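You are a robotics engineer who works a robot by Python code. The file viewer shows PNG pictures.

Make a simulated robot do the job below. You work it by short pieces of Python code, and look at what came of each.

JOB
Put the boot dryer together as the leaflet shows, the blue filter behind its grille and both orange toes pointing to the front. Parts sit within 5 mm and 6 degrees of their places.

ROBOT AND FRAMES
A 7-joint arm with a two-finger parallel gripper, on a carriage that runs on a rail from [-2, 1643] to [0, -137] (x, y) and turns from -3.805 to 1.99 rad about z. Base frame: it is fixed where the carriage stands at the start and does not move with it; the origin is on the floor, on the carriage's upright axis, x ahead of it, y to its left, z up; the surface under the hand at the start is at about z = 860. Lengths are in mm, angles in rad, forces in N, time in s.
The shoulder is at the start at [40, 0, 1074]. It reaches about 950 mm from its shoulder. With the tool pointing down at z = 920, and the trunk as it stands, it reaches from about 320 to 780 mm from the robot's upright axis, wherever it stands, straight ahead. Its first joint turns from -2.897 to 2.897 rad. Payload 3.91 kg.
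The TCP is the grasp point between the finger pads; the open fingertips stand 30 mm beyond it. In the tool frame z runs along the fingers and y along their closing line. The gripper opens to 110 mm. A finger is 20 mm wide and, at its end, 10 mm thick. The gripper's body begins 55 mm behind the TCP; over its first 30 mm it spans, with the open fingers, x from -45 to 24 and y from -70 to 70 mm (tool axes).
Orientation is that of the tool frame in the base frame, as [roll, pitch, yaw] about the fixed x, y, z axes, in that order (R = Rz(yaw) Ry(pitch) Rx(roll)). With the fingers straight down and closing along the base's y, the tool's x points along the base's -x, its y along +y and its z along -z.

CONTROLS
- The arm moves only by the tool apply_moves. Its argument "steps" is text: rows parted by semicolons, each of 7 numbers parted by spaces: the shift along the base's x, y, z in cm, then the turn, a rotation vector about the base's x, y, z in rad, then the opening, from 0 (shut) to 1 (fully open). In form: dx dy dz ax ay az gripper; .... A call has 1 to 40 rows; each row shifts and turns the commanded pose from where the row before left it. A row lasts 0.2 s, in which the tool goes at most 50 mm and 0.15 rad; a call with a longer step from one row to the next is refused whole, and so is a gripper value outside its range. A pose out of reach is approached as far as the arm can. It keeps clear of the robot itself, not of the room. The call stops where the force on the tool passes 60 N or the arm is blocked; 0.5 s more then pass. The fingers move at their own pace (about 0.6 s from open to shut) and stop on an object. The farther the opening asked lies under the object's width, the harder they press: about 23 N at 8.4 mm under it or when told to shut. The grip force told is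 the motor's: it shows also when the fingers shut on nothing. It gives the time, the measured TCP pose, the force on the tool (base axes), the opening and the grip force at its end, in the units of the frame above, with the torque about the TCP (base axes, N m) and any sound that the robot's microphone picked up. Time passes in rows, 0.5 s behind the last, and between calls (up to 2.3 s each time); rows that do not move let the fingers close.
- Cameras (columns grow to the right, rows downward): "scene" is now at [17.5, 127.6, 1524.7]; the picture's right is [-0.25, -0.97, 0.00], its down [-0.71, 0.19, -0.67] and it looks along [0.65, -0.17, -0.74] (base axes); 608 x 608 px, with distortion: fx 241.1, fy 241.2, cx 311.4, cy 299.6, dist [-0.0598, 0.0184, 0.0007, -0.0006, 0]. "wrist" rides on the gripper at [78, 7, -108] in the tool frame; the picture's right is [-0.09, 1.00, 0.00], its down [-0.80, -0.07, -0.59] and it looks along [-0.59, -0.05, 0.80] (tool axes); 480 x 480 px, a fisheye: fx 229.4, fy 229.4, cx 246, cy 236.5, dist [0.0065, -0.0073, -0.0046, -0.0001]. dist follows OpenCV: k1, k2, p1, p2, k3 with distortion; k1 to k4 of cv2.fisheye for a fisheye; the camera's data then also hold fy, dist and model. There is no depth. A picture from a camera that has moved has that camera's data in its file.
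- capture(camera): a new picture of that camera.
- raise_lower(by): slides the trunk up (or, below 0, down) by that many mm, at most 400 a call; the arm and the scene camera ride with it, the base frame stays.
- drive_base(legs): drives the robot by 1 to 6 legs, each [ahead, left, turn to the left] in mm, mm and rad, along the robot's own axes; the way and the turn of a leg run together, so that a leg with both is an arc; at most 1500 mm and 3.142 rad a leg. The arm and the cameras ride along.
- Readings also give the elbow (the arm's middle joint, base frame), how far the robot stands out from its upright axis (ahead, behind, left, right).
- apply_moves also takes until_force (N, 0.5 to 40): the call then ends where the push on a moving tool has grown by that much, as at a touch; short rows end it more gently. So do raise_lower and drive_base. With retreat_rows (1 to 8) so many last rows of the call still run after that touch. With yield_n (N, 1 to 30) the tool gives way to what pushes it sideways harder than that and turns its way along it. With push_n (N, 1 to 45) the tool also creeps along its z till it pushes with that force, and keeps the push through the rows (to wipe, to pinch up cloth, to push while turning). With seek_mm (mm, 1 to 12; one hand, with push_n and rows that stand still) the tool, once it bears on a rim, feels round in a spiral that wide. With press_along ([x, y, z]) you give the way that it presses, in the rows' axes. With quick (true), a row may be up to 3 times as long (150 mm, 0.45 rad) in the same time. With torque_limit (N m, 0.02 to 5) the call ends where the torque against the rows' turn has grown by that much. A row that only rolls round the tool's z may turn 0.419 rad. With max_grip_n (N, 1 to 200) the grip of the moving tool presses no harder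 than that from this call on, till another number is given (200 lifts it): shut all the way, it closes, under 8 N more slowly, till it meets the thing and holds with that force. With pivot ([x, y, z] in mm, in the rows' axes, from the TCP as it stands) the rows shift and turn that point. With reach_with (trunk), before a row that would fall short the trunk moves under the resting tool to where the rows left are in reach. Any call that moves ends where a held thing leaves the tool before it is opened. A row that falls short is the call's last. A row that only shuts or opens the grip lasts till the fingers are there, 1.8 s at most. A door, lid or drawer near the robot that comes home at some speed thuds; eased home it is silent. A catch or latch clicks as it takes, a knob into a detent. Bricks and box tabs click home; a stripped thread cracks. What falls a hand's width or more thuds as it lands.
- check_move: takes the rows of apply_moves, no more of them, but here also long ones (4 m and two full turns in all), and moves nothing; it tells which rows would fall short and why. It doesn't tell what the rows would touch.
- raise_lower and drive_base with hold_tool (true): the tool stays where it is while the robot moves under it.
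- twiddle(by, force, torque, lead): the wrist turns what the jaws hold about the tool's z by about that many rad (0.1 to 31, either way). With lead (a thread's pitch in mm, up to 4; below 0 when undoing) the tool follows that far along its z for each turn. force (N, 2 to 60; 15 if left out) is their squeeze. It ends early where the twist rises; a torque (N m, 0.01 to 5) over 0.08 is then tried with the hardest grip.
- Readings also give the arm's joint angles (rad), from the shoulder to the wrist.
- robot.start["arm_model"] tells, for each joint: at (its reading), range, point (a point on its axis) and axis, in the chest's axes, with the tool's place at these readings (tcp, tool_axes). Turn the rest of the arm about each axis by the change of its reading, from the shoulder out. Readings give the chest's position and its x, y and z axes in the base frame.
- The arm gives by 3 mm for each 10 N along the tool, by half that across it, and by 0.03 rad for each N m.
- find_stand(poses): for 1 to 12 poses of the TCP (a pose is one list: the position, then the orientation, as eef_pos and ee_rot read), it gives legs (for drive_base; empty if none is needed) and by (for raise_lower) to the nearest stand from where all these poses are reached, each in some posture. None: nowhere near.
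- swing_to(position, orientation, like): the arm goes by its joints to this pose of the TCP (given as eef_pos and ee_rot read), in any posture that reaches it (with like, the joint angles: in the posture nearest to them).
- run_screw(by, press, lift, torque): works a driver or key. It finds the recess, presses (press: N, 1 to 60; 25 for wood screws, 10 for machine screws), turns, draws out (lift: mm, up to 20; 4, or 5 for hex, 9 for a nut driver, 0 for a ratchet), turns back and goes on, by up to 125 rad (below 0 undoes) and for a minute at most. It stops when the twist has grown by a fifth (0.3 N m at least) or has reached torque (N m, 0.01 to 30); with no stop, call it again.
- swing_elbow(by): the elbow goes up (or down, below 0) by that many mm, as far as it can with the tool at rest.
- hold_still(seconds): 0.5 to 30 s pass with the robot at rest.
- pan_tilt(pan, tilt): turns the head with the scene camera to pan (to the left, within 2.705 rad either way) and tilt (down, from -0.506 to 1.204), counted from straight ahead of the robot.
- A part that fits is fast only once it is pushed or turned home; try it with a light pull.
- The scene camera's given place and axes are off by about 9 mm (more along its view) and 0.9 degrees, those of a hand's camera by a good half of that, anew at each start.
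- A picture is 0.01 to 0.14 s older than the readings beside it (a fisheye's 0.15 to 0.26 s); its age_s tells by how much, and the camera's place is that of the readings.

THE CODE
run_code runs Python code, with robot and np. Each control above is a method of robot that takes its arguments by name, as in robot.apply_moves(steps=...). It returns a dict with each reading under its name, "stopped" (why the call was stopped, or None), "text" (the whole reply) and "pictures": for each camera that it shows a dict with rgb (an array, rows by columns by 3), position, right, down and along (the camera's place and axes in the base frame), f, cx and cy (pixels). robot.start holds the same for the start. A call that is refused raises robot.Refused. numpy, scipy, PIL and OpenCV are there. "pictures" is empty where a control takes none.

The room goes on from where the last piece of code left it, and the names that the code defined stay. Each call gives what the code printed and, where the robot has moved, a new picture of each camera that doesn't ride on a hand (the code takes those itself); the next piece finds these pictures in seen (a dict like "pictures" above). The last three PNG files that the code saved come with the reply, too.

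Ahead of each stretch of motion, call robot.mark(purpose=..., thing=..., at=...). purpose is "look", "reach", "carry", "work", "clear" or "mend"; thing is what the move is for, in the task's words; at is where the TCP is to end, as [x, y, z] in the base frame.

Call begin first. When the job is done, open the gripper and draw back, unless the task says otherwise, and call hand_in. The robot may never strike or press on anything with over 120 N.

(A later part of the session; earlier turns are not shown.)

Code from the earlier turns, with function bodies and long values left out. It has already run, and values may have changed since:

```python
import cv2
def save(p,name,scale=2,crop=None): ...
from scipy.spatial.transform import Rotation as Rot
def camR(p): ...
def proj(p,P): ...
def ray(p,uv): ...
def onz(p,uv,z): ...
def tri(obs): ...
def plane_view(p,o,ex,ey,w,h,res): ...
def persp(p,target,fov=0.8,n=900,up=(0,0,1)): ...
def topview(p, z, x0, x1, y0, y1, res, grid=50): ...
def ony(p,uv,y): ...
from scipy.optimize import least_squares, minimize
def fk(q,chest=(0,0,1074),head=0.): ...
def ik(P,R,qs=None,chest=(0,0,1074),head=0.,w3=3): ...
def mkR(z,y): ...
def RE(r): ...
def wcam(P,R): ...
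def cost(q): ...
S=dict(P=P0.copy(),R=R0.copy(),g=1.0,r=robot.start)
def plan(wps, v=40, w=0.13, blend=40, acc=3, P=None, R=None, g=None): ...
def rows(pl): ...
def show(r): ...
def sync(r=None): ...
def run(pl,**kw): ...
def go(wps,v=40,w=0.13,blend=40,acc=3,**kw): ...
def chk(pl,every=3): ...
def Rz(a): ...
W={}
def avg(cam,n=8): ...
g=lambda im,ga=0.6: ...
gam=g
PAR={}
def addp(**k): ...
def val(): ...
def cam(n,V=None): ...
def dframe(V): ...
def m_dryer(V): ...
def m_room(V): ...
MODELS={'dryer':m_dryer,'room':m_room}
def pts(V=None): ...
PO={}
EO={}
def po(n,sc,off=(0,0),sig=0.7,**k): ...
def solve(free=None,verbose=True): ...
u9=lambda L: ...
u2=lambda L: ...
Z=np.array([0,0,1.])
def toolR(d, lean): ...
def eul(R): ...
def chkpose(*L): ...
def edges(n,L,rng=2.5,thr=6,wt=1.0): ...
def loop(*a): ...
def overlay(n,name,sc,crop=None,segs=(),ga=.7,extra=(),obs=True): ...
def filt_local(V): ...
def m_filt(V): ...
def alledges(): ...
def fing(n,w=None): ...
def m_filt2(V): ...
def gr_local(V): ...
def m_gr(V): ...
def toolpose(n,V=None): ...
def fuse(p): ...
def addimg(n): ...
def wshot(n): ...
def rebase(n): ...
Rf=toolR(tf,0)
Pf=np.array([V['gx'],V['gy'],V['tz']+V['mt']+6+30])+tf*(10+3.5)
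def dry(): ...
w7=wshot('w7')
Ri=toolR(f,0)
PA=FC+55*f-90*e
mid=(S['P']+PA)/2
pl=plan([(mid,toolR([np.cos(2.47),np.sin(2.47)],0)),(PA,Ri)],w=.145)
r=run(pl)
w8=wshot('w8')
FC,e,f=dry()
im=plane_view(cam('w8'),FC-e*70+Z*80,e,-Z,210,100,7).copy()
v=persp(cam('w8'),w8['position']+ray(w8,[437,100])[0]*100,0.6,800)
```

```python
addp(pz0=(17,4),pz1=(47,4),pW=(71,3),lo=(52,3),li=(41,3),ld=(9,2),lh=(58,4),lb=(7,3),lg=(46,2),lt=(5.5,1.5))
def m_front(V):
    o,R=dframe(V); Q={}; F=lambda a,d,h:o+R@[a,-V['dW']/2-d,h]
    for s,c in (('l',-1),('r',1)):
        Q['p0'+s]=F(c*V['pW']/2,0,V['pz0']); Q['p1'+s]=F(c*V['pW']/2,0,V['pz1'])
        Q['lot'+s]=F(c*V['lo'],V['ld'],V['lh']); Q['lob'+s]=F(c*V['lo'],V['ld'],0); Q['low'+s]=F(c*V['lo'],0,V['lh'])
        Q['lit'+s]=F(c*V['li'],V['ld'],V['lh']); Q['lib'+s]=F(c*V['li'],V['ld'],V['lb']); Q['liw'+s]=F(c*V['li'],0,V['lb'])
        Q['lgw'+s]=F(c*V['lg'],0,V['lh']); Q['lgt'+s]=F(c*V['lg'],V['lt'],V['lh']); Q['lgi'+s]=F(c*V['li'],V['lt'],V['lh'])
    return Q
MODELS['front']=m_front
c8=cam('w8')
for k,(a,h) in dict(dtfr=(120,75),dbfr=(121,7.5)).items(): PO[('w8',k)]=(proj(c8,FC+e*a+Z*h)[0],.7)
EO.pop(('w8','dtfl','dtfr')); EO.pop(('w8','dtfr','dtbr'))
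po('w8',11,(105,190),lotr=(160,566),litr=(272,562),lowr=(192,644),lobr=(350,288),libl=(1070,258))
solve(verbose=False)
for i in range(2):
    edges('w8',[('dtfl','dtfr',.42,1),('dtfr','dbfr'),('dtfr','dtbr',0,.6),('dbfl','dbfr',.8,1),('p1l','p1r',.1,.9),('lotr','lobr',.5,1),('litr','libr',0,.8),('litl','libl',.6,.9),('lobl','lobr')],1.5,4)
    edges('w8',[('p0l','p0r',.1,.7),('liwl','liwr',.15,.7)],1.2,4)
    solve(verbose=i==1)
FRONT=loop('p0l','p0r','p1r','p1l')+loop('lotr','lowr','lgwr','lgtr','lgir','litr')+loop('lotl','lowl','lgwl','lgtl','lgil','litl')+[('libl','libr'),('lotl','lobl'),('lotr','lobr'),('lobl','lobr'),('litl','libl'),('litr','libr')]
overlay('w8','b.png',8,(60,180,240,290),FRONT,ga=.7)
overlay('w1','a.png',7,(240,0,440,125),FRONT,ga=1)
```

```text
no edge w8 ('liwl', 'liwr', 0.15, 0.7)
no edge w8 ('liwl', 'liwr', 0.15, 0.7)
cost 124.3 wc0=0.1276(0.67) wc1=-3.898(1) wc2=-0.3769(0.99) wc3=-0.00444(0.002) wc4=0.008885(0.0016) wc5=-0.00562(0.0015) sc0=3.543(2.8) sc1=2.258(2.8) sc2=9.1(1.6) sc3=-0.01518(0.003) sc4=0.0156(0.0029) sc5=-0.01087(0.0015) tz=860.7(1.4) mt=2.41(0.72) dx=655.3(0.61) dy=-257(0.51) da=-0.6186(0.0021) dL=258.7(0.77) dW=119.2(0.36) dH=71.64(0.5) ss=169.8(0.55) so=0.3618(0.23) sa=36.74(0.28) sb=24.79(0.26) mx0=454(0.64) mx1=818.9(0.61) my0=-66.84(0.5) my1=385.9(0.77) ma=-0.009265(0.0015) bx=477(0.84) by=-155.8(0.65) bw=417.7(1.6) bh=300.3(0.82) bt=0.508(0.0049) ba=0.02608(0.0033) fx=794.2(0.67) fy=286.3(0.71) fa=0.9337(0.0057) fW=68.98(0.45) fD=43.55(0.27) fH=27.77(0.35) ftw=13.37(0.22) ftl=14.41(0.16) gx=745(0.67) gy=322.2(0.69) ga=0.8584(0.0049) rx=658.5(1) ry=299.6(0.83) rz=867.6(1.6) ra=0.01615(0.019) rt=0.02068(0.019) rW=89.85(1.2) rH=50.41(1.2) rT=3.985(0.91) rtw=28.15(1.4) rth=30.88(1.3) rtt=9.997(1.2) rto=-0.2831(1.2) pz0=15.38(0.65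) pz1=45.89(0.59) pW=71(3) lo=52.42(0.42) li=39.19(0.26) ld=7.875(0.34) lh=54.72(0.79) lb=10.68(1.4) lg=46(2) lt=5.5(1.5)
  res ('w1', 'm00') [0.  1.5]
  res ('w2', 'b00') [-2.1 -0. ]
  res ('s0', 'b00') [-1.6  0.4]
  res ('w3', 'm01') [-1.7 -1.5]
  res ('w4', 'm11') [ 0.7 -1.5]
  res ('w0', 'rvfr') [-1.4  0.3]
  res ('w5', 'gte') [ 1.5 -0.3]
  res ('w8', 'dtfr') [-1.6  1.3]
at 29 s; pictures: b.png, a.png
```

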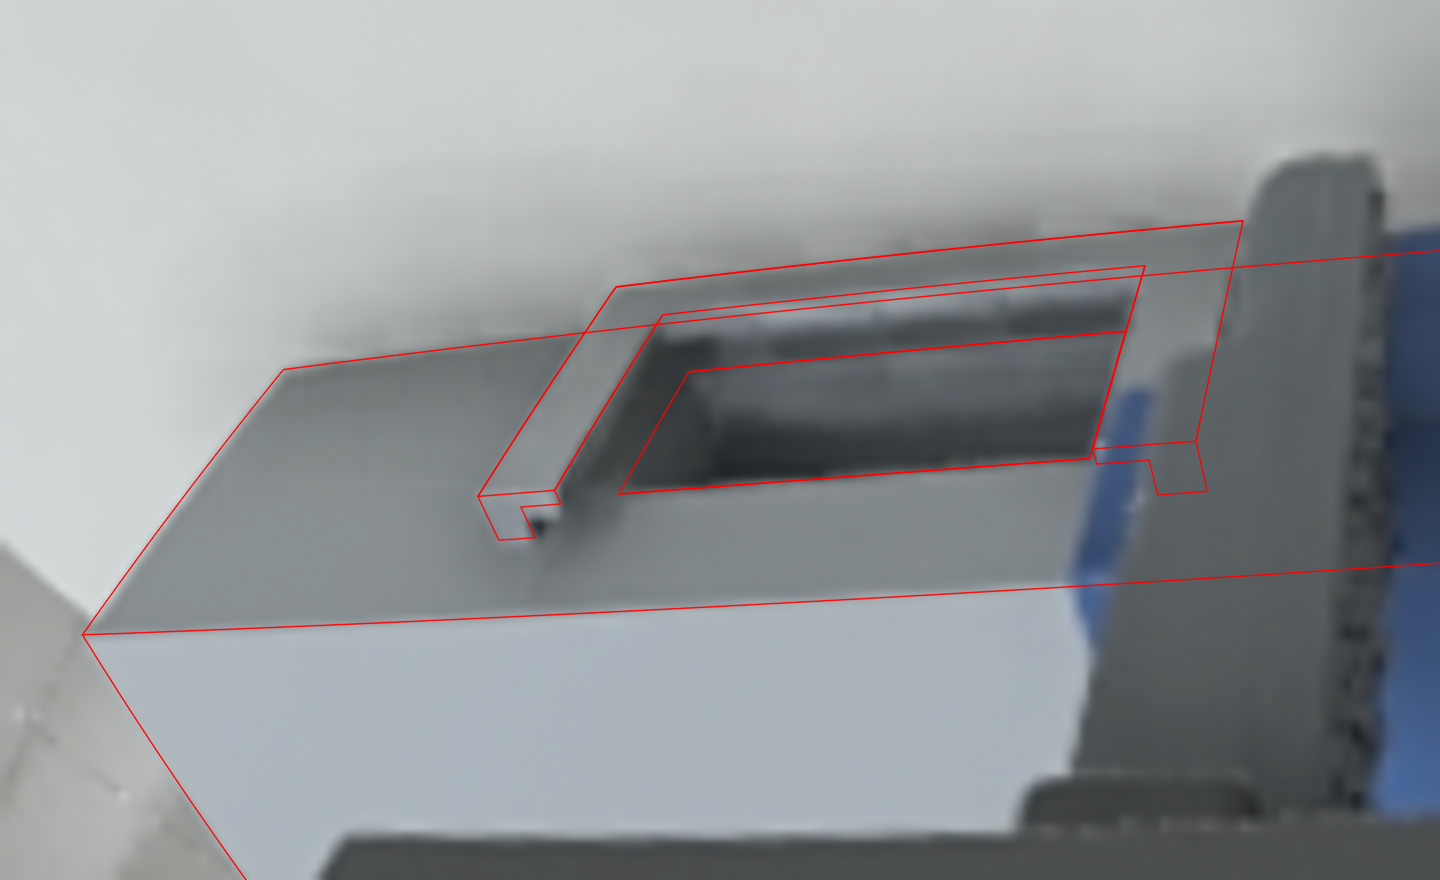

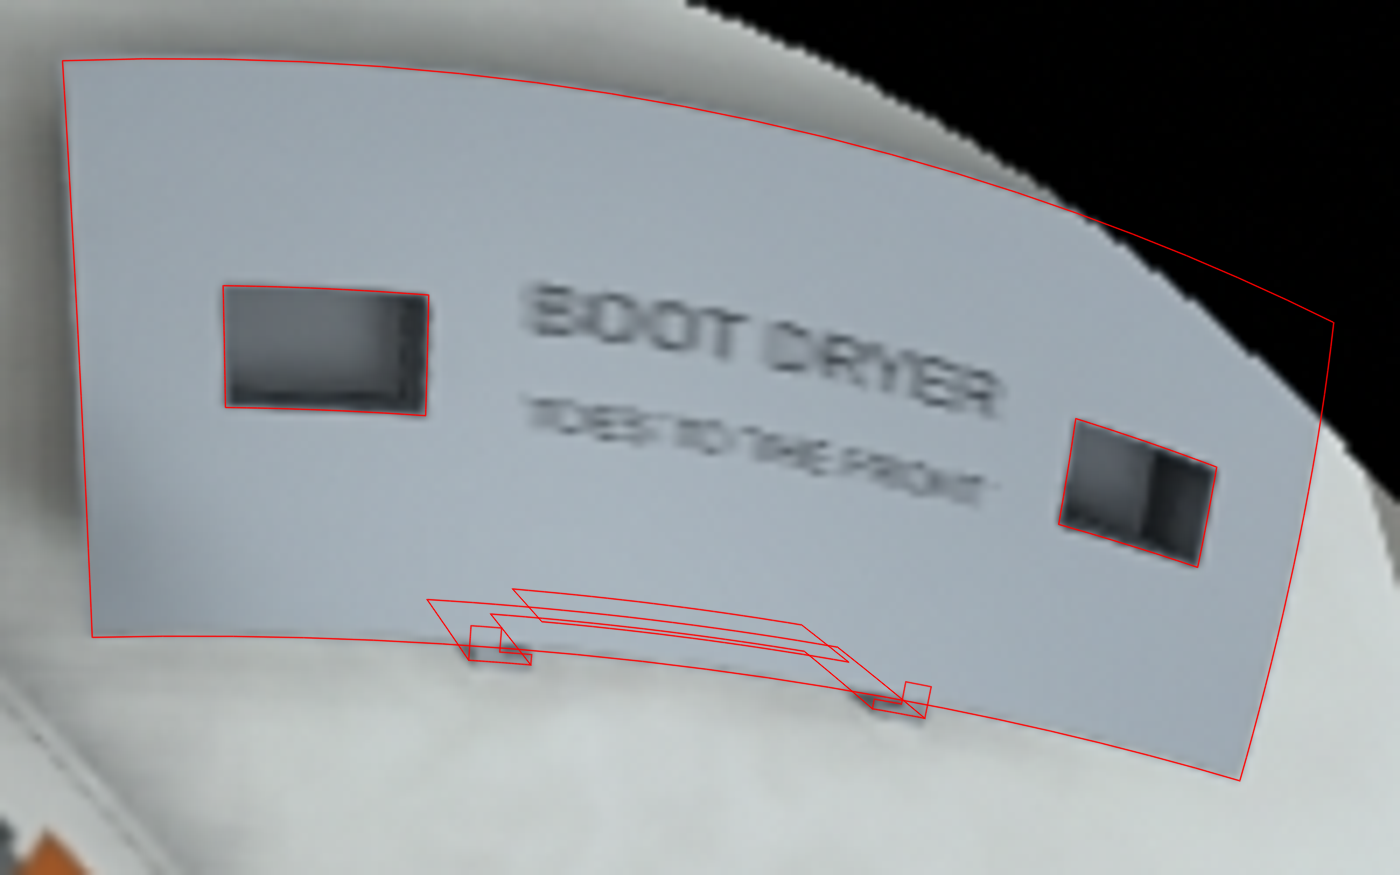

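```python
addp(kx0=(9.7,.7),kx1=(10,.7),kz=(30,.7),kw=(0,.7))
def m_fing(V):
    Q={}
    for n in ('w2','w3','w4'):
        P,R=toolpose(n,V); w=W[n]['rd']['gripper_width']+V['kw']
        for s,c in (('l',-1),('r',1)):
            for k,p in dict(a=[V['kx1'],c*(w/2+8),V['kz']],b=[V['kx1'],c*w/2,V['kz']],c=[-V['kx0'],c*w/2,V['kz']],d=[-V['kx0'],c*w/2,-15]).items(): Q['k'+n+s+k]=P+R@p
    return Q
MODELS['fing']=m_fing
def fe(n,s,w='abc'): return [('k'+n+s+a,'k'+n+s+chr(ord(a)+1)) for a in w]
edges('w2',fe('w2','l')+fe('w2','r','bc'),2.5); edges('w3',fe('w3','r','ac')+fe('w3','l','c'),2.5,3); edges('w4',fe('w4','r','ac'),2.5,3)
addp(hx=(-15,4),hy=(0,1),hz=(37,4),hr0=(0,.004),hr1=(0,.01),hr2=(0,.004))
def heldf(V): return np.array([V['hx'],V['hy'],V['hz']]),Rot.from_rotvec([V['hr0'],V['hr1'],V['hr2']]).as_matrix()@np.diag([1.,-1,-1])
HF=['w6','w7']
def m_hf(V):
    Q={}; o,Rh=heldf(V); L=filt_local(V)
    for n in HF:
        P,R=toolpose(n,V)
        for k,p in L.items(): Q['h'+n+k]=P+R@(o+Rh@p)
    return Q
MODELS['hf']=m_hf
po('w6',6,(140,150),hw6ba=(360,472),hw6ta=(321,610),hw6bb=(911,433),hw6tb=(953,568))
solve(['h*'],False)
def he(n): return [('h'+n+a[0],'h'+n+a[1])+a[2:] for a in [('ba','ta'),('bb','tb'),('bf','bg'),('tf','tg'),('th','tb',.72,1),('bh','bb',.75,1),('tb','tc',0,.6)]]
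edges('w6',he('w6')+[('m11','m10',0,.12),('m11','m01',0,.4)],2.5,4); edges('w7',he('w7'),2,4)
solve()
Q=pts(); print([Q['hw6b'+k] for k in 'abcd'],val()['tz']+val()['mt'],toolpose('w6')[0],toolpose('w8')[0],S['P'])
overlay('w7','b.png',6,(140,150,350,310),ga=.6)
overlay('w2','a.png',4.5,(90,170,400,300),ga=.6)
```

```text
no edge w3 ('kw3ra', 'kw3rb')
no edge w4 ('kw4ra', 'kw4rb')
cost 169.3 wc0=0.2852(0.23) wc1=-2.962(0.6) wc2=0.1331(0.61) wc3=-0.002981(0.0018) wc4=0.008659(0.0013) wc5=-0.004296(0.0012) sc0=2.636(2.7) sc1=1.339(2.7) sc2=9.831(1.5) sc3=-0.01591(0.0029) sc4=0.01679(0.0028) sc5=-0.0106(0.0013) tz=861.1(0.96) mt=2.431(0.7) dx=655.1(0.59) dy=-257.1(0.49) da=-0.6194(0.0019) dL=258.5(0.73) dW=119.1(0.35) dH=71.57(0.49) ss=169.8(0.52) so=0.2846(0.23) sa=36.74(0.28) sb=24.78(0.26) mx0=454.5(0.59) mx1=818.4(0.43) my0=-67.02(0.49) my1=385.2(0.53) ma=-0.01043(0.0014) bx=477(0.83) by=-156(0.63) bw=417.7(1.6) bh=300.1(0.78) bt=0.5097(0.0049) ba=0.02536(0.0032) fx=793.8(0.47) fy=285.6(0.53) fa=0.9329(0.0056) fW=68.73(0.37) fD=43.37(0.25) fH=27.76(0.27) ftw=13.32(0.22) ftl=14.44(0.13) gx=744.8(0.48) gy=321.5(0.48) ga=0.8565(0.0048) rx=658.7(0.97) ry=299(0.7) rz=867.9(1.3) ra=0.01653(0.019) rt=0.02093(0.018) rW=89.81(1.2) rH=50.37(1.2) rT=3.93(0.91) rtw=28.13(1.4) rth=30.94(1.3) rtt=9.968(1.2) rto=-0.2428(1.2) pz0=15.5(0.65) pz1=46(0.58) pW=71(3) lo=52.39(0.41) li=39.12(0.26) ld=7.846(0.34) lh=54.74(0.78) lb=10.8(1.4) lg=46(2) lt=5.5(1.5) kx0=8.764(0.43) kx1=10.27(0.41) kz=30(0.61) kw=0.9566(0.26) hx=-13.22(0.55) hy=0.01073(0.11) hz=33.86(0.99) hr0=-0.00036(0.0033) hr1=-0.002133(0.0062) hr2=0.0008927(0.0033)
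  res ('w1', 'm00') [0.  1.5]
  res ('w2', 'b00') [-2.2  0. ]
  res ('s0', 'b00') [-1.6  0.5]
  res ('w3', 'm01') [-1.7 -1.4]
  res ('w4', 'm11') [ 0.7 -1.5]
  res ('w0', 'rvfr') [-1.3  0.3]
  res ('w5', 'gte') [ 1.5 -0.3]
  res ('w8', 'dtfr') [-1.6  1.3]
  res ('w6', 'hw6tb', 'hw6tc') (np.float64(1.3), 28)
  res ('w7', 'hw7th', 'hw7tb') (np.float64(0.47), 11)
[array([717.97, 345.15, 867.35]), array([770.1 , 300.36, 867.19]), array([741.84, 267.47, 867.41]), array([689.71, 312.26, 867.57])] 863.4891921104073 [752.76 332.81 901.09] [ 513.41 -298.73  989.84] [ 514.72 -298.93  990.  ]
at 29 s; pictures: b.png, a.png
```

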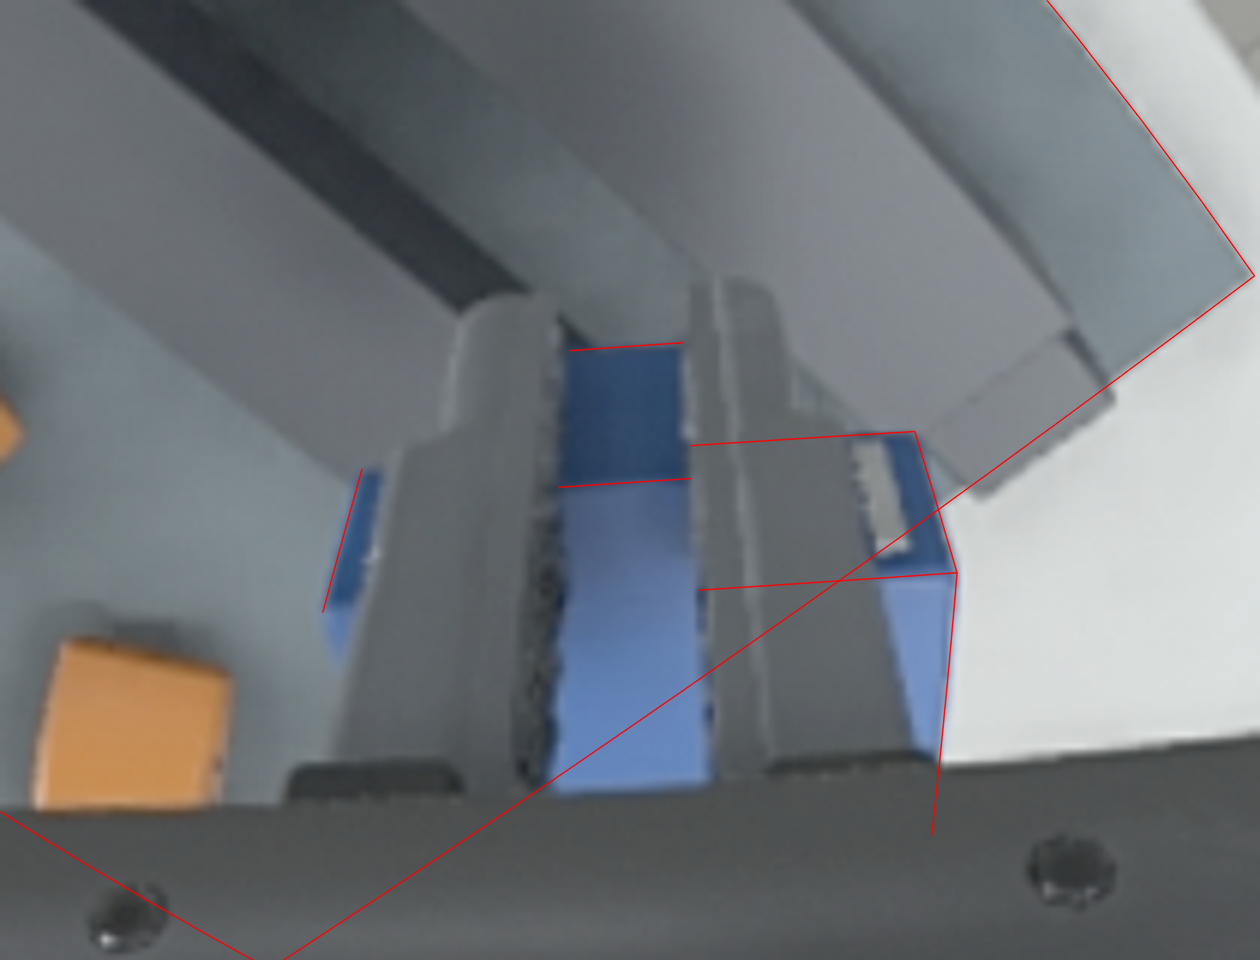

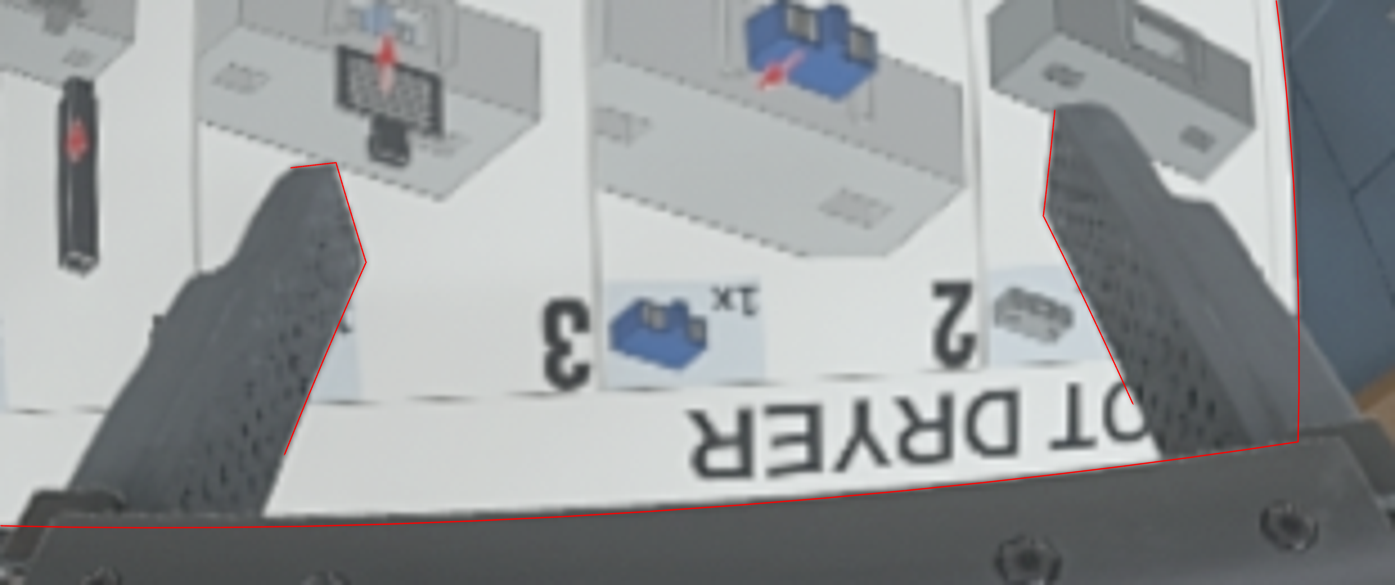

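```python
XC={}
def solve(free=None,verbose=True,only=None):
    names=[k for k in PAR if free is None or any(k==f or (f.endswith('*') and k.startswith(f[:-1])) for f in free)]; V=val()
    pr=np.array([PAR[k][1] for k in names]); sg=np.array([PAR[k][2] for k in names])
    PO_={k:v for k,v in PO.items() if only is None or k[0] in only}; EO_={k:v for k,v in EO.items() if only is None or k[0] in only}
    ims={k[0] for k in PO_}|{k[0] for k in EO_}
    def f(x,det=False):
        V.update(zip(names,pr+x*sg)); Q=pts(V); C={n:cam(n,V) for n in ims}; CM={n:camR(c) for n,c in C.items()}; out=[x]; D={}
        for (n,a),(uv,s) in PO_.items():
            e=proj(C[n],Q[a])[0]-uv; D[(n,a)]=e; e=e/s; out.append(e/(1+(e/2)**2)**.25)
        for (n,a,b),(rc,wt) in EO_.items():
            A=Q[a]-C[n]['position'];B=Q[b]-C[n]['position']; N=np.array([A[1]*B[2]-A[2]*B[1],A[2]*B[0]-A[0]*B[2],A[0]*B[1]-A[1]*B[0]]); e=rc@(CM[n].T@N)/np.sqrt(N@N)*C[n]['f']; D[(n,a,b)]=e
            out.append(e/(1+(e/.5)**2)**.35*wt)
        for c in XC.values(): out.append(np.atleast_1d(c(V,Q)))
        return D if det else np.concatenate(out)
    s=least_squares(f,(np.array([V[k] for k in names])-pr)/sg,max_nfev=12)
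    sd_=np.sqrt(np.diag(np.linalg.inv(s.jac.T@s.jac)))*sg
    for k,v in zip(names,pr+s.x*sg): PAR[k][0]=v
    if verbose:
        print('cost',round(s.cost,1),' '.join('%s=%.4g(%.2g)'%(k,PAR[k][0],e) for k,e in zip(names,sd_) if ('_' not in k or free) and (verbose is True or k[0] in verbose)))
        for k,e in f(s.x,True).items():
            if (len(k)==2 and np.abs(e).max()>1.8) or (len(k)==3 and np.median(abs(e))>.45): print('  res',k,e.round(1) if len(k)==2 else (round(np.median(e),2),len(e)))
XC['f_on_mat']=lambda V,Q:np.array([(Q['hw6b'+k][2]-V['tz']-V['mt'])/.2 for k in 'abcd'])
EO.pop(('w6','hw6tb','hw6tc'))
import time; t=time.time(); solve(verbose='wtmdfhp'); print(time.time()-t)
for n in ('w3','w4','w5','w6','w7','w8'): print(n,toolpose(n)[0]-W[n]['P'],toolpose(n)[0]-W[n]['Pc'])
```

```text
cost 168.7 wc0=0.3242(0.23) wc1=-2.913(0.6) wc2=0.2471(0.61) wc3=-0.002726(0.0018) wc4=0.00842(0.0013) wc5=-0.004614(0.0012) tz=861.4(0.95) mt=2.625(0.7) dx=655.1(0.59) dy=-256.9(0.49) da=-0.6194(0.0019) dL=258.2(0.73) dW=119(0.35) dH=71.47(0.49) mx0=454.4(0.59) mx1=818.3(0.43) my0=-66.93(0.49) my1=385.1(0.53) ma=-0.01028(0.0014) fx=793.7(0.46) fy=285.6(0.53) fa=0.9298(0.0057) fW=69.38(0.34) fD=43.22(0.25) fH=27.84(0.23) ftw=13.34(0.22) ftl=14.46(0.12) pz0=15.4(0.65) pz1=45.88(0.58) pW=71(3) hx=-14.11(0.51) hy=0.009996(0.11) hz=35.36(0.92) hr0=-0.001704(0.0023) hr1=0.002137(0.0038) hr2=0.0019(0.0032)
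  res ('w2', 'b00') [-2.3  0.1]
  res ('w7', 'hw7th', 'hw7tb') (np.float64(0.59), 11)
6.796446800231934
w3 [-0.66  0.34  0.25] [ 1.28 -0.46  1.2 ]
w4 [-0.13 -0.34  1.44] [-0.16 -2.02  2.17]
w5 [ 0.47  1.22 -1.78] [ 1.46 -1.69 -1.01]
w6 [ 0.43  0.01 -1.31] [-0.54  1.09  0.12]
w7 [ 1.34  0.44 -0.63] [ 1.34  0.44 -0.63]
w8 [-2.25  0.22  0.54] [-1.27  0.35 -0.06]
at 29 s; pictures: none, as the robot has not moved
```

```python
FC,e,f=dry(); V=val(); Ri=toolR(f,0)
Pt,Rt=toolpose('w8'); S['P']=(Pt+S['P'])/2; S['R']=Rt
zi=V['tz']+(V['pz0']+V['pz1'])/2-14+35.9
def FP(a,d,z): 
    p=FC+e*a+f*d; p[2]=z; return p
PB=FP(0,14.5+43.5+12,zi); print(PB)
r=go([(FP(-35,80,975),Ri),(FP(0,78,zi+8),Ri),(PB,Ri)],v=25,blend=30)
w9=wshot('w9'); overlay('w9','a.png',3.5,(40,150,440,330),FRONT+loop('dtfl','dtfr','dbfr','dbfl'),ga=.8)
```

```text
[ 579.85 -362.38  913.94]
t 30.8 pos [580.6, -362.1, 913.0] err [ 0.75  0.28 -0.94] rerr [-0.5 -0.2 -0.2] F [-0.2, 0.3, -0.5] T [0.02, -0.01, -0.01] w 12.8 22.6 
 q [0.709, 0.984, 0.26, 1.309, -0.286, 0.878, -1.323] elb [306.0, -239.9, 1319.5] chest [-0.4, -29.1, 1139.2] stop None
  | joints allow a turn about the tool's z of: [5.061, -2.094]
at 31 s; pictures: scene, a.png
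```

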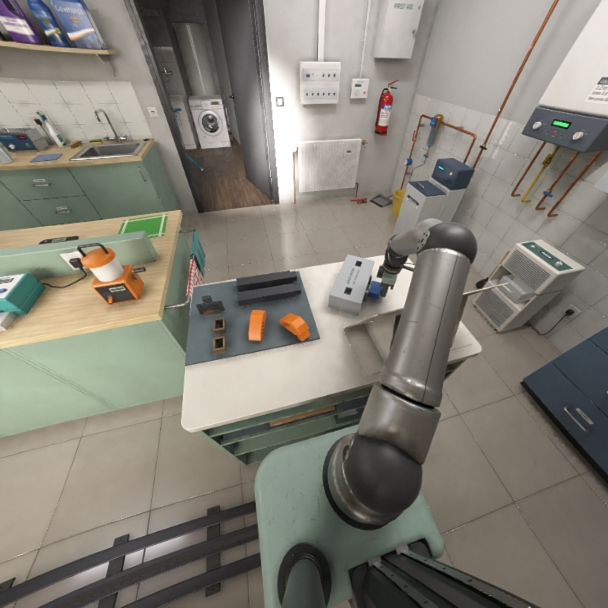

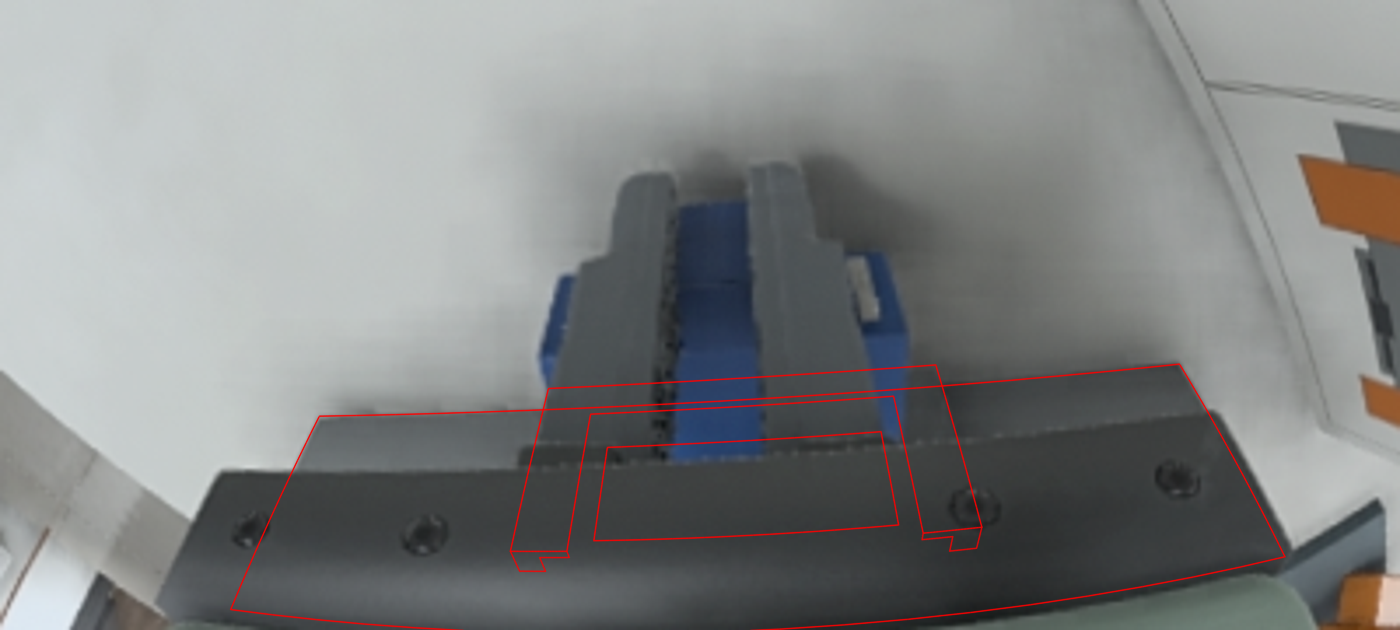

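```python
W['w9']['rgb']=avg('wrist',10)['rgb']
edges('w9',[('dbfr','dtfr',0,.3),('dbfl','dtfl',0,.28),('dbfr','dbfl',0,.25),('dbfl','dbfr',0,.25),('lobl','lotl',0,.4)],2.5,2)
po('w9',3.5,(40,150),m00=(1380,499))
solve(verbose='wtdp')
def rel(P,R=None):
    FC,e,f=dry(); d=P-FC; s='along %.1f out %.1f up %.1f'%(d@e,d@f,d[2])
    if R is not None:
        a=Rot.from_matrix(R@toolR(f,0).T).as_rotvec()*57.3; s+=' | rot e %.2f f %.2f z %.2f'%(a@e,a@f,a[2])
    return s
print(rel(*toolpose('w9')));print(rel(S['P'],S['R']));print(rel(w9['P'],w9['R'])); print(rel(*fk(S['r']['joint angles'],S['r']['chest position'])[:2]))
overlay('w9','a.png',5,(110,220,400,300),ga=.8)
```

```text
cost 176.9 wc0=0.164(0.22) wc1=-3.062(0.58) wc2=0.1474(0.58) wc3=-0.003426(0.0018) wc4=0.009392(0.0012) wc5=-0.004122(0.0012) tz=861.4(0.85) dx=655.1(0.5) dy=-256.9(0.41) da=-0.6182(0.0017) dL=258.3(0.65) dW=119(0.33) dH=71.43(0.43) pz0=15.55(0.62) pz1=45.97(0.54) pW=71(3)
  res ('w2', 'b00') [-2.4  0. ]
  res ('w7', 'hw7th', 'hw7tb') (np.float64(0.6), 11)
along 0.4 out 69.9 up 52.3 | rot e -0.22 f 0.33 z -0.35
along -0.2 out 70.0 up 52.5 | rot e 0.00 f 0.00 z -0.07
along 0.3 out 69.4 up 51.6 | rot e -0.29 f 0.43 z -0.28
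along -0.5 out 72.6 up 52.6 | rot e -0.16 f 0.40 z -0.47
at 31 s; pictures: a.png
```

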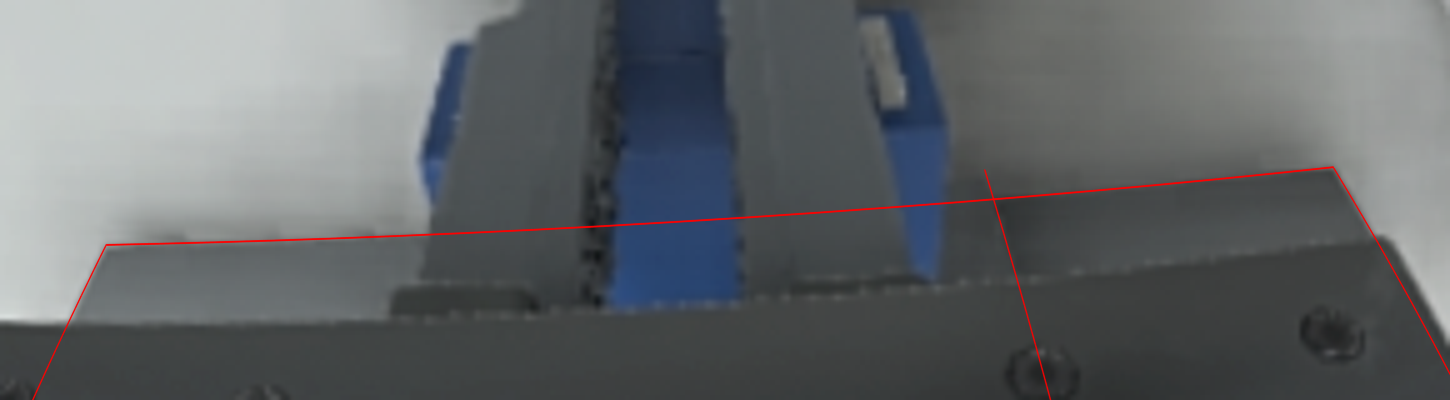

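```python
rebase('w9'); FC,e,f=dry(); Ri=toolR(f,0); zi=FC[2]+52.7
robot.mark(purpose='carry',thing='blue filter',at=FP(0,14,zi).tolist())
r=go([(FP(0,63,zi),Ri),(FP(0,14,zi),Ri)],v=4,acc=1,blend=2,until_force=4)
print(rel(np.array(r['eef_pos']),RE(r)))
w10=wshot('w10'); overlay('w10','a.png',3.5,(40,150,440,330),FRONT+loop('dtfl','dtfr','dbfr','dbfl'),ga=.7)
```

```text
t 32.5 pos [588.4, -351.3, 913.9] err [-24.05 -34.48  -0.23] rerr [0.2 0.1 0.2] F [-1.1, -1.3, -2.7] T [-0.06, 0.06, 0.0] w 12.8 22.7 
 q [0.688, 0.991, 0.264, 1.293, -0.283, 0.897, -1.312] elb [309.7, -236.9, 1316.8] chest [-0.4, -29.3, 1139.2] stop stopped in row 6: the force on the tool changed by as much as was asked; the commanded pose now lies on the row's line, as far along as the tool got
  | joints allow a turn about the tool's z of: [5.061, -2.094]
  | stopped in row 6: the force on the tool changed by as much as was asked; the commanded pose now lies on the row's line, as far along as the tool got
along 0.4 out 56.0 up 52.5 | rot e 0.06 f -0.21 z 0.17
at 32 s; pictures: scene, a.png
```

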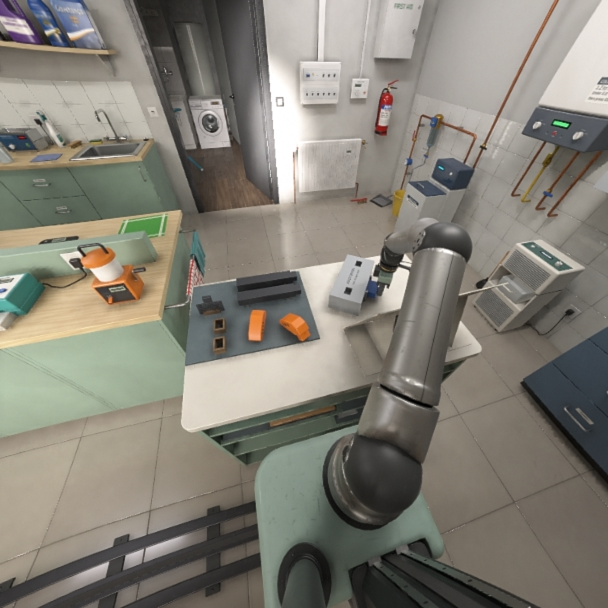

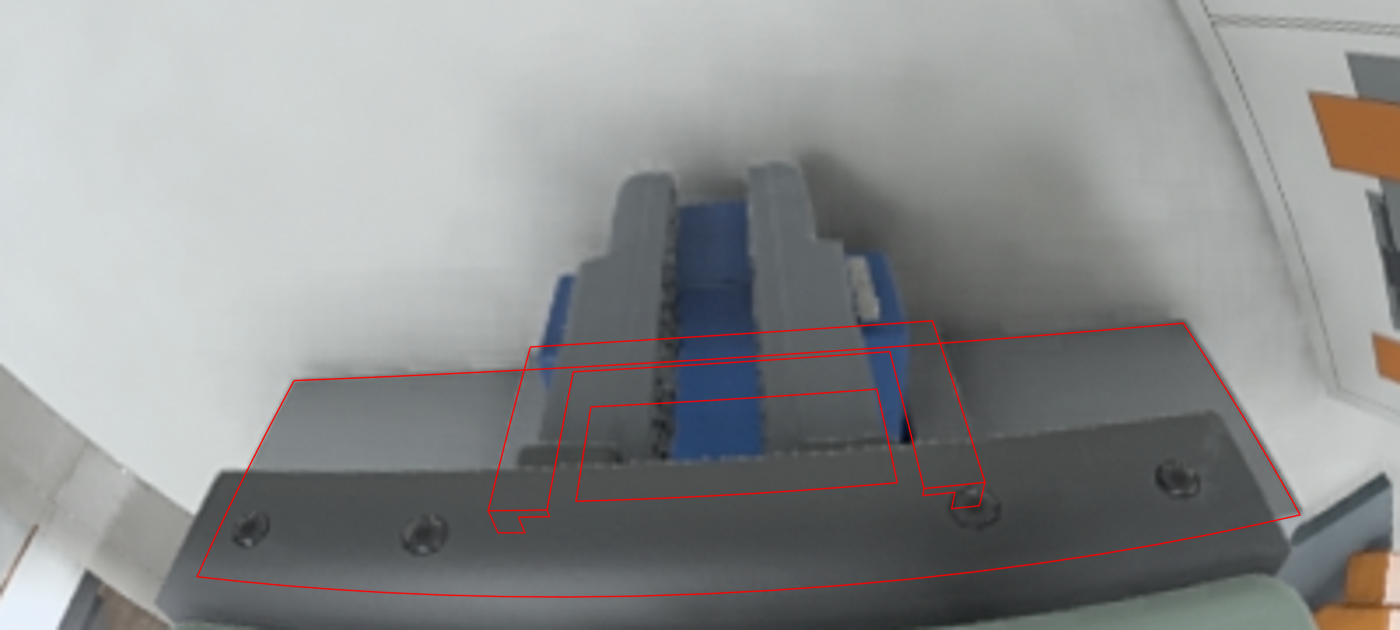

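```python
def step(d,n=1,**kw):
    d=np.array(d,float); return go([(S['P']+d,)],v=np.linalg.norm(d)/n*1.001,acc=1,**kw)
p=S['P'].copy()
r=go([(p-Z*1.0-f*1,),(p-Z*1.0-f*42,)],v=3,acc=2,blend=.5,until_force=5)
print(rel(np.array(r['eef_pos']),RE(r)))
```

```text
t 36.1 pos [613.9, -314.7, 913.9] err [1.16 2.37 1.  ] rerr [ 0.  -0.1 -0.2] F [1.9, -1.2, -0.8] T [-0.04, -0.04, -0.16] w 12.8 23.2 
 q [0.616, 1.002, 0.262, 1.272, -0.278, 0.902, -1.248] elb [321.6, -219.0, 1313.1] chest [-0.3, -29.2, 1139.2] stop None
  | joints allow a turn about the tool's z of: [4.887, -2.094]
along -0.0 out 11.4 up 52.5 | rot e 0.11 f -0.15 z 0.00
at 36 s; pictures: scene
```

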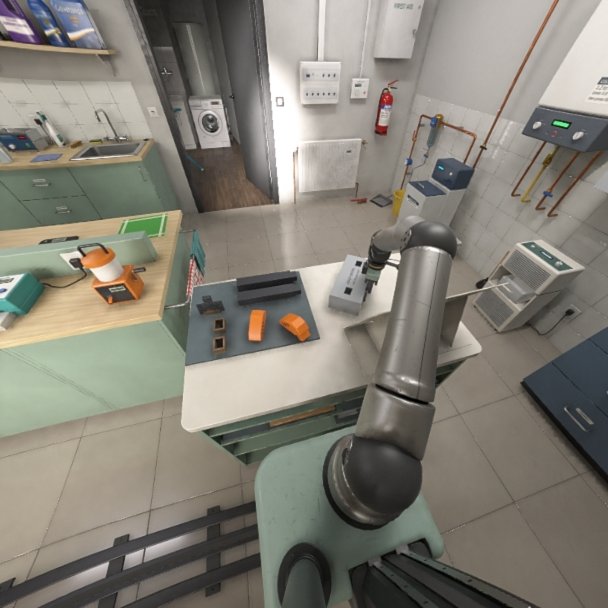

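```python
S['P']=(S['P']+np.array(r['eef_pos']))/2
Rp=toolR(f,np.radians(-22)); tipc=np.array([-9.5,0,30])
PP=lambda d:FP(0,d,FC[2]+29)-Rp@tipc
robot.mark(purpose='work',thing='blue filter',at=PP(-1).tolist())
r=robot.apply_moves(steps='0 0 0 0 0 0 0.22'); S['g']=.22; show(r)
r=go([(FP(0,31,zi),Ri,.22),(PP(22),Rp,0.0)],v=12,w=.11,acc=2,blend=6)
w11=wshot('w11'); overlay('w11','a.png',3.5,(40,110,440,330),FRONT+loop('dtfl','dtfr','dbfr','dbfl'),ga=.7)
```

```text
t 37.3 pos [611.0, -315.9, 913.8] err [-2.32 -0.01  0.4 ] rerr [-0.  -0.2  0.3] F [-0.2, -0.4, -0.1] T [0.0, -0.01, -0.03] w 24.0 0.0 
 q [0.62, 1.0, 0.264, 1.276, -0.281, 0.902, -1.257] elb [321.8, -219.2, 1315.0] chest [-0.4, -29.2, 1139.2] stop None
  | mean force: [0.39, -0.22, -0.02]
  | joints allow a turn about the tool's z of: [4.887, -2.094]
t 38.9 pos [593.6, -340.9, 916.6] err [-2.59 -1.23  1.91] rerr [-0.2 -0.4  0. ] F [0.5, -0.8, -0.4] T [-0.02, -0.01, -0.01] w 0.4 17.7 
 q [0.937, 1.051, 0.517, 1.321, -0.077, 0.841, -1.559] elb [263.5, -295.5, 1301.1] chest [-0.5, -29.3, 1139.2] stop None
  | joints allow a turn about the tool's z of: [5.236, -1.92]
at 39 s; pictures: scene, a.png
```

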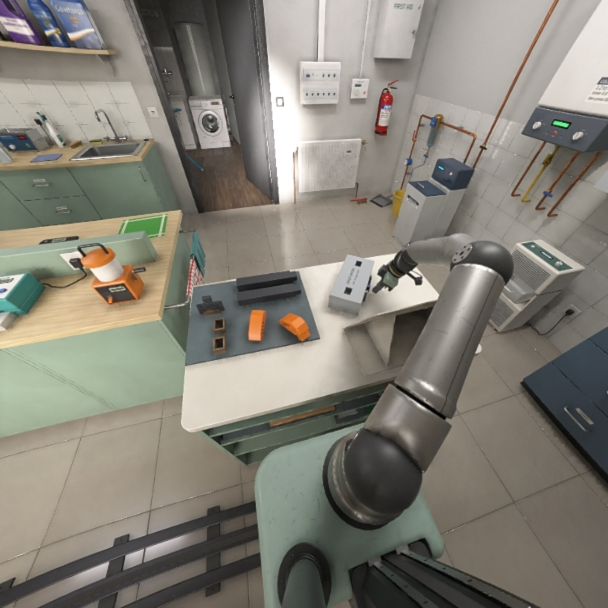

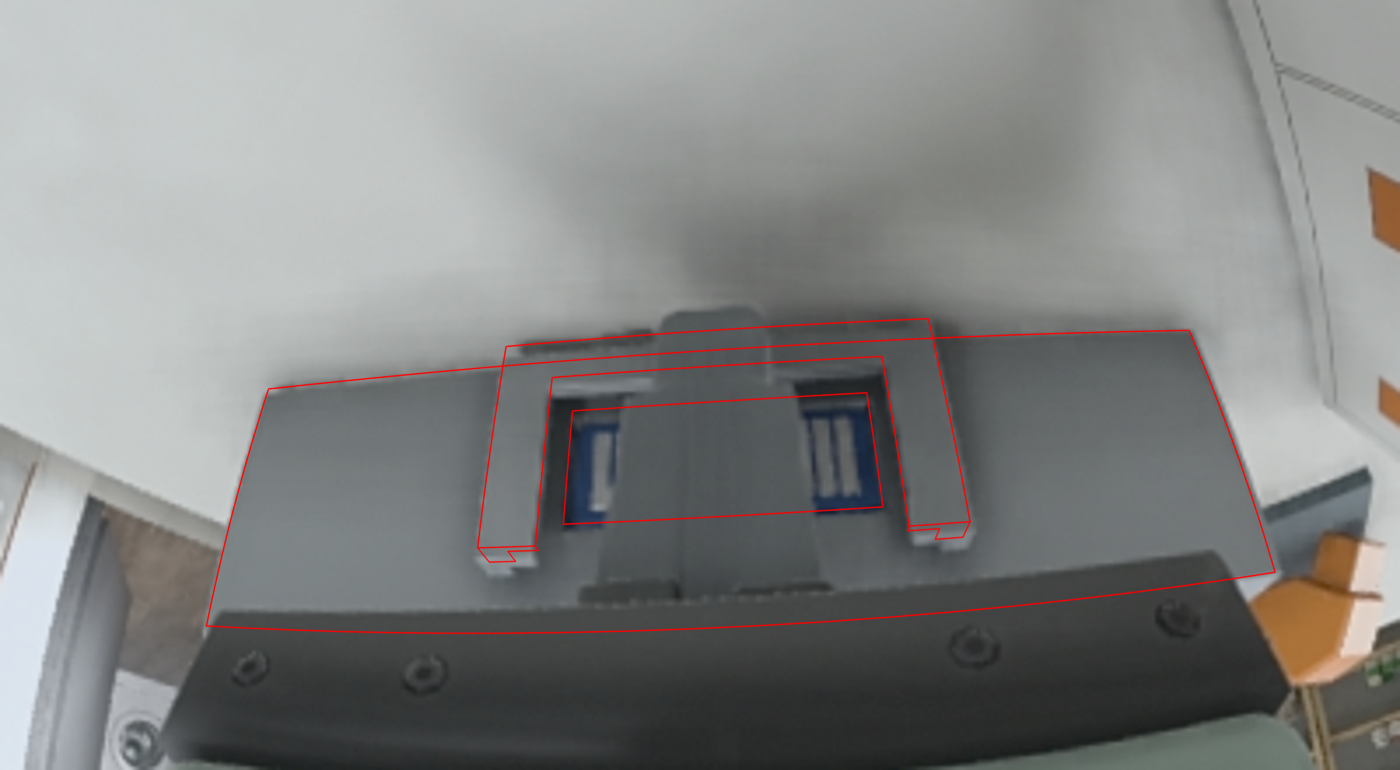

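```python
W['w11']['rgb']=avg('wrist',10)['rgb']
rebase('w11')
r=go([(PP(13),Rp),(PP(-4),Rp)],v=2.5,acc=1,blend=1,until_force=5)
print(rel(np.array(r['eef_pos'])+RE(r)@tipc))
w12=wshot('w12'); overlay('w12','a.png',3.5,(40,110,440,330),FRONT+loop('dtfl','dtfr','dbfr','dbfl'),ga=.7)
overlay('w11','b.png',8,(160,185,335,290),ga=.6)
```

```text
t 42.2 pos [609.8, -321.1, 912.4] err [-1.46 -2.61 -2.29] rerr [-0.1  0.3 -0.3] F [-0.7, -0.8, 0.3] T [-0.01, 0.03, -0.01] w 0.4 17.8 
 q [0.887, 1.059, 0.508, 1.304, -0.079, 0.841, -1.515] elb [275.9, -288.3, 1296.8] chest [-0.5, -29.2, 1139.2] stop stopped in row 12: the force on the tool changed by as much as was asked; the commanded pose now lies on the row's line, as far along as the tool got
  | joints allow a turn about the tool's z of: [5.061, -1.92]
  | stopped in row 12: the force on the tool changed by as much as was asked; the commanded pose now lies on the row's line, as far along as the tool got
along 0.3 out -0.9 up 26.6
at 42 s; pictures: scene, a.png, b.png
```

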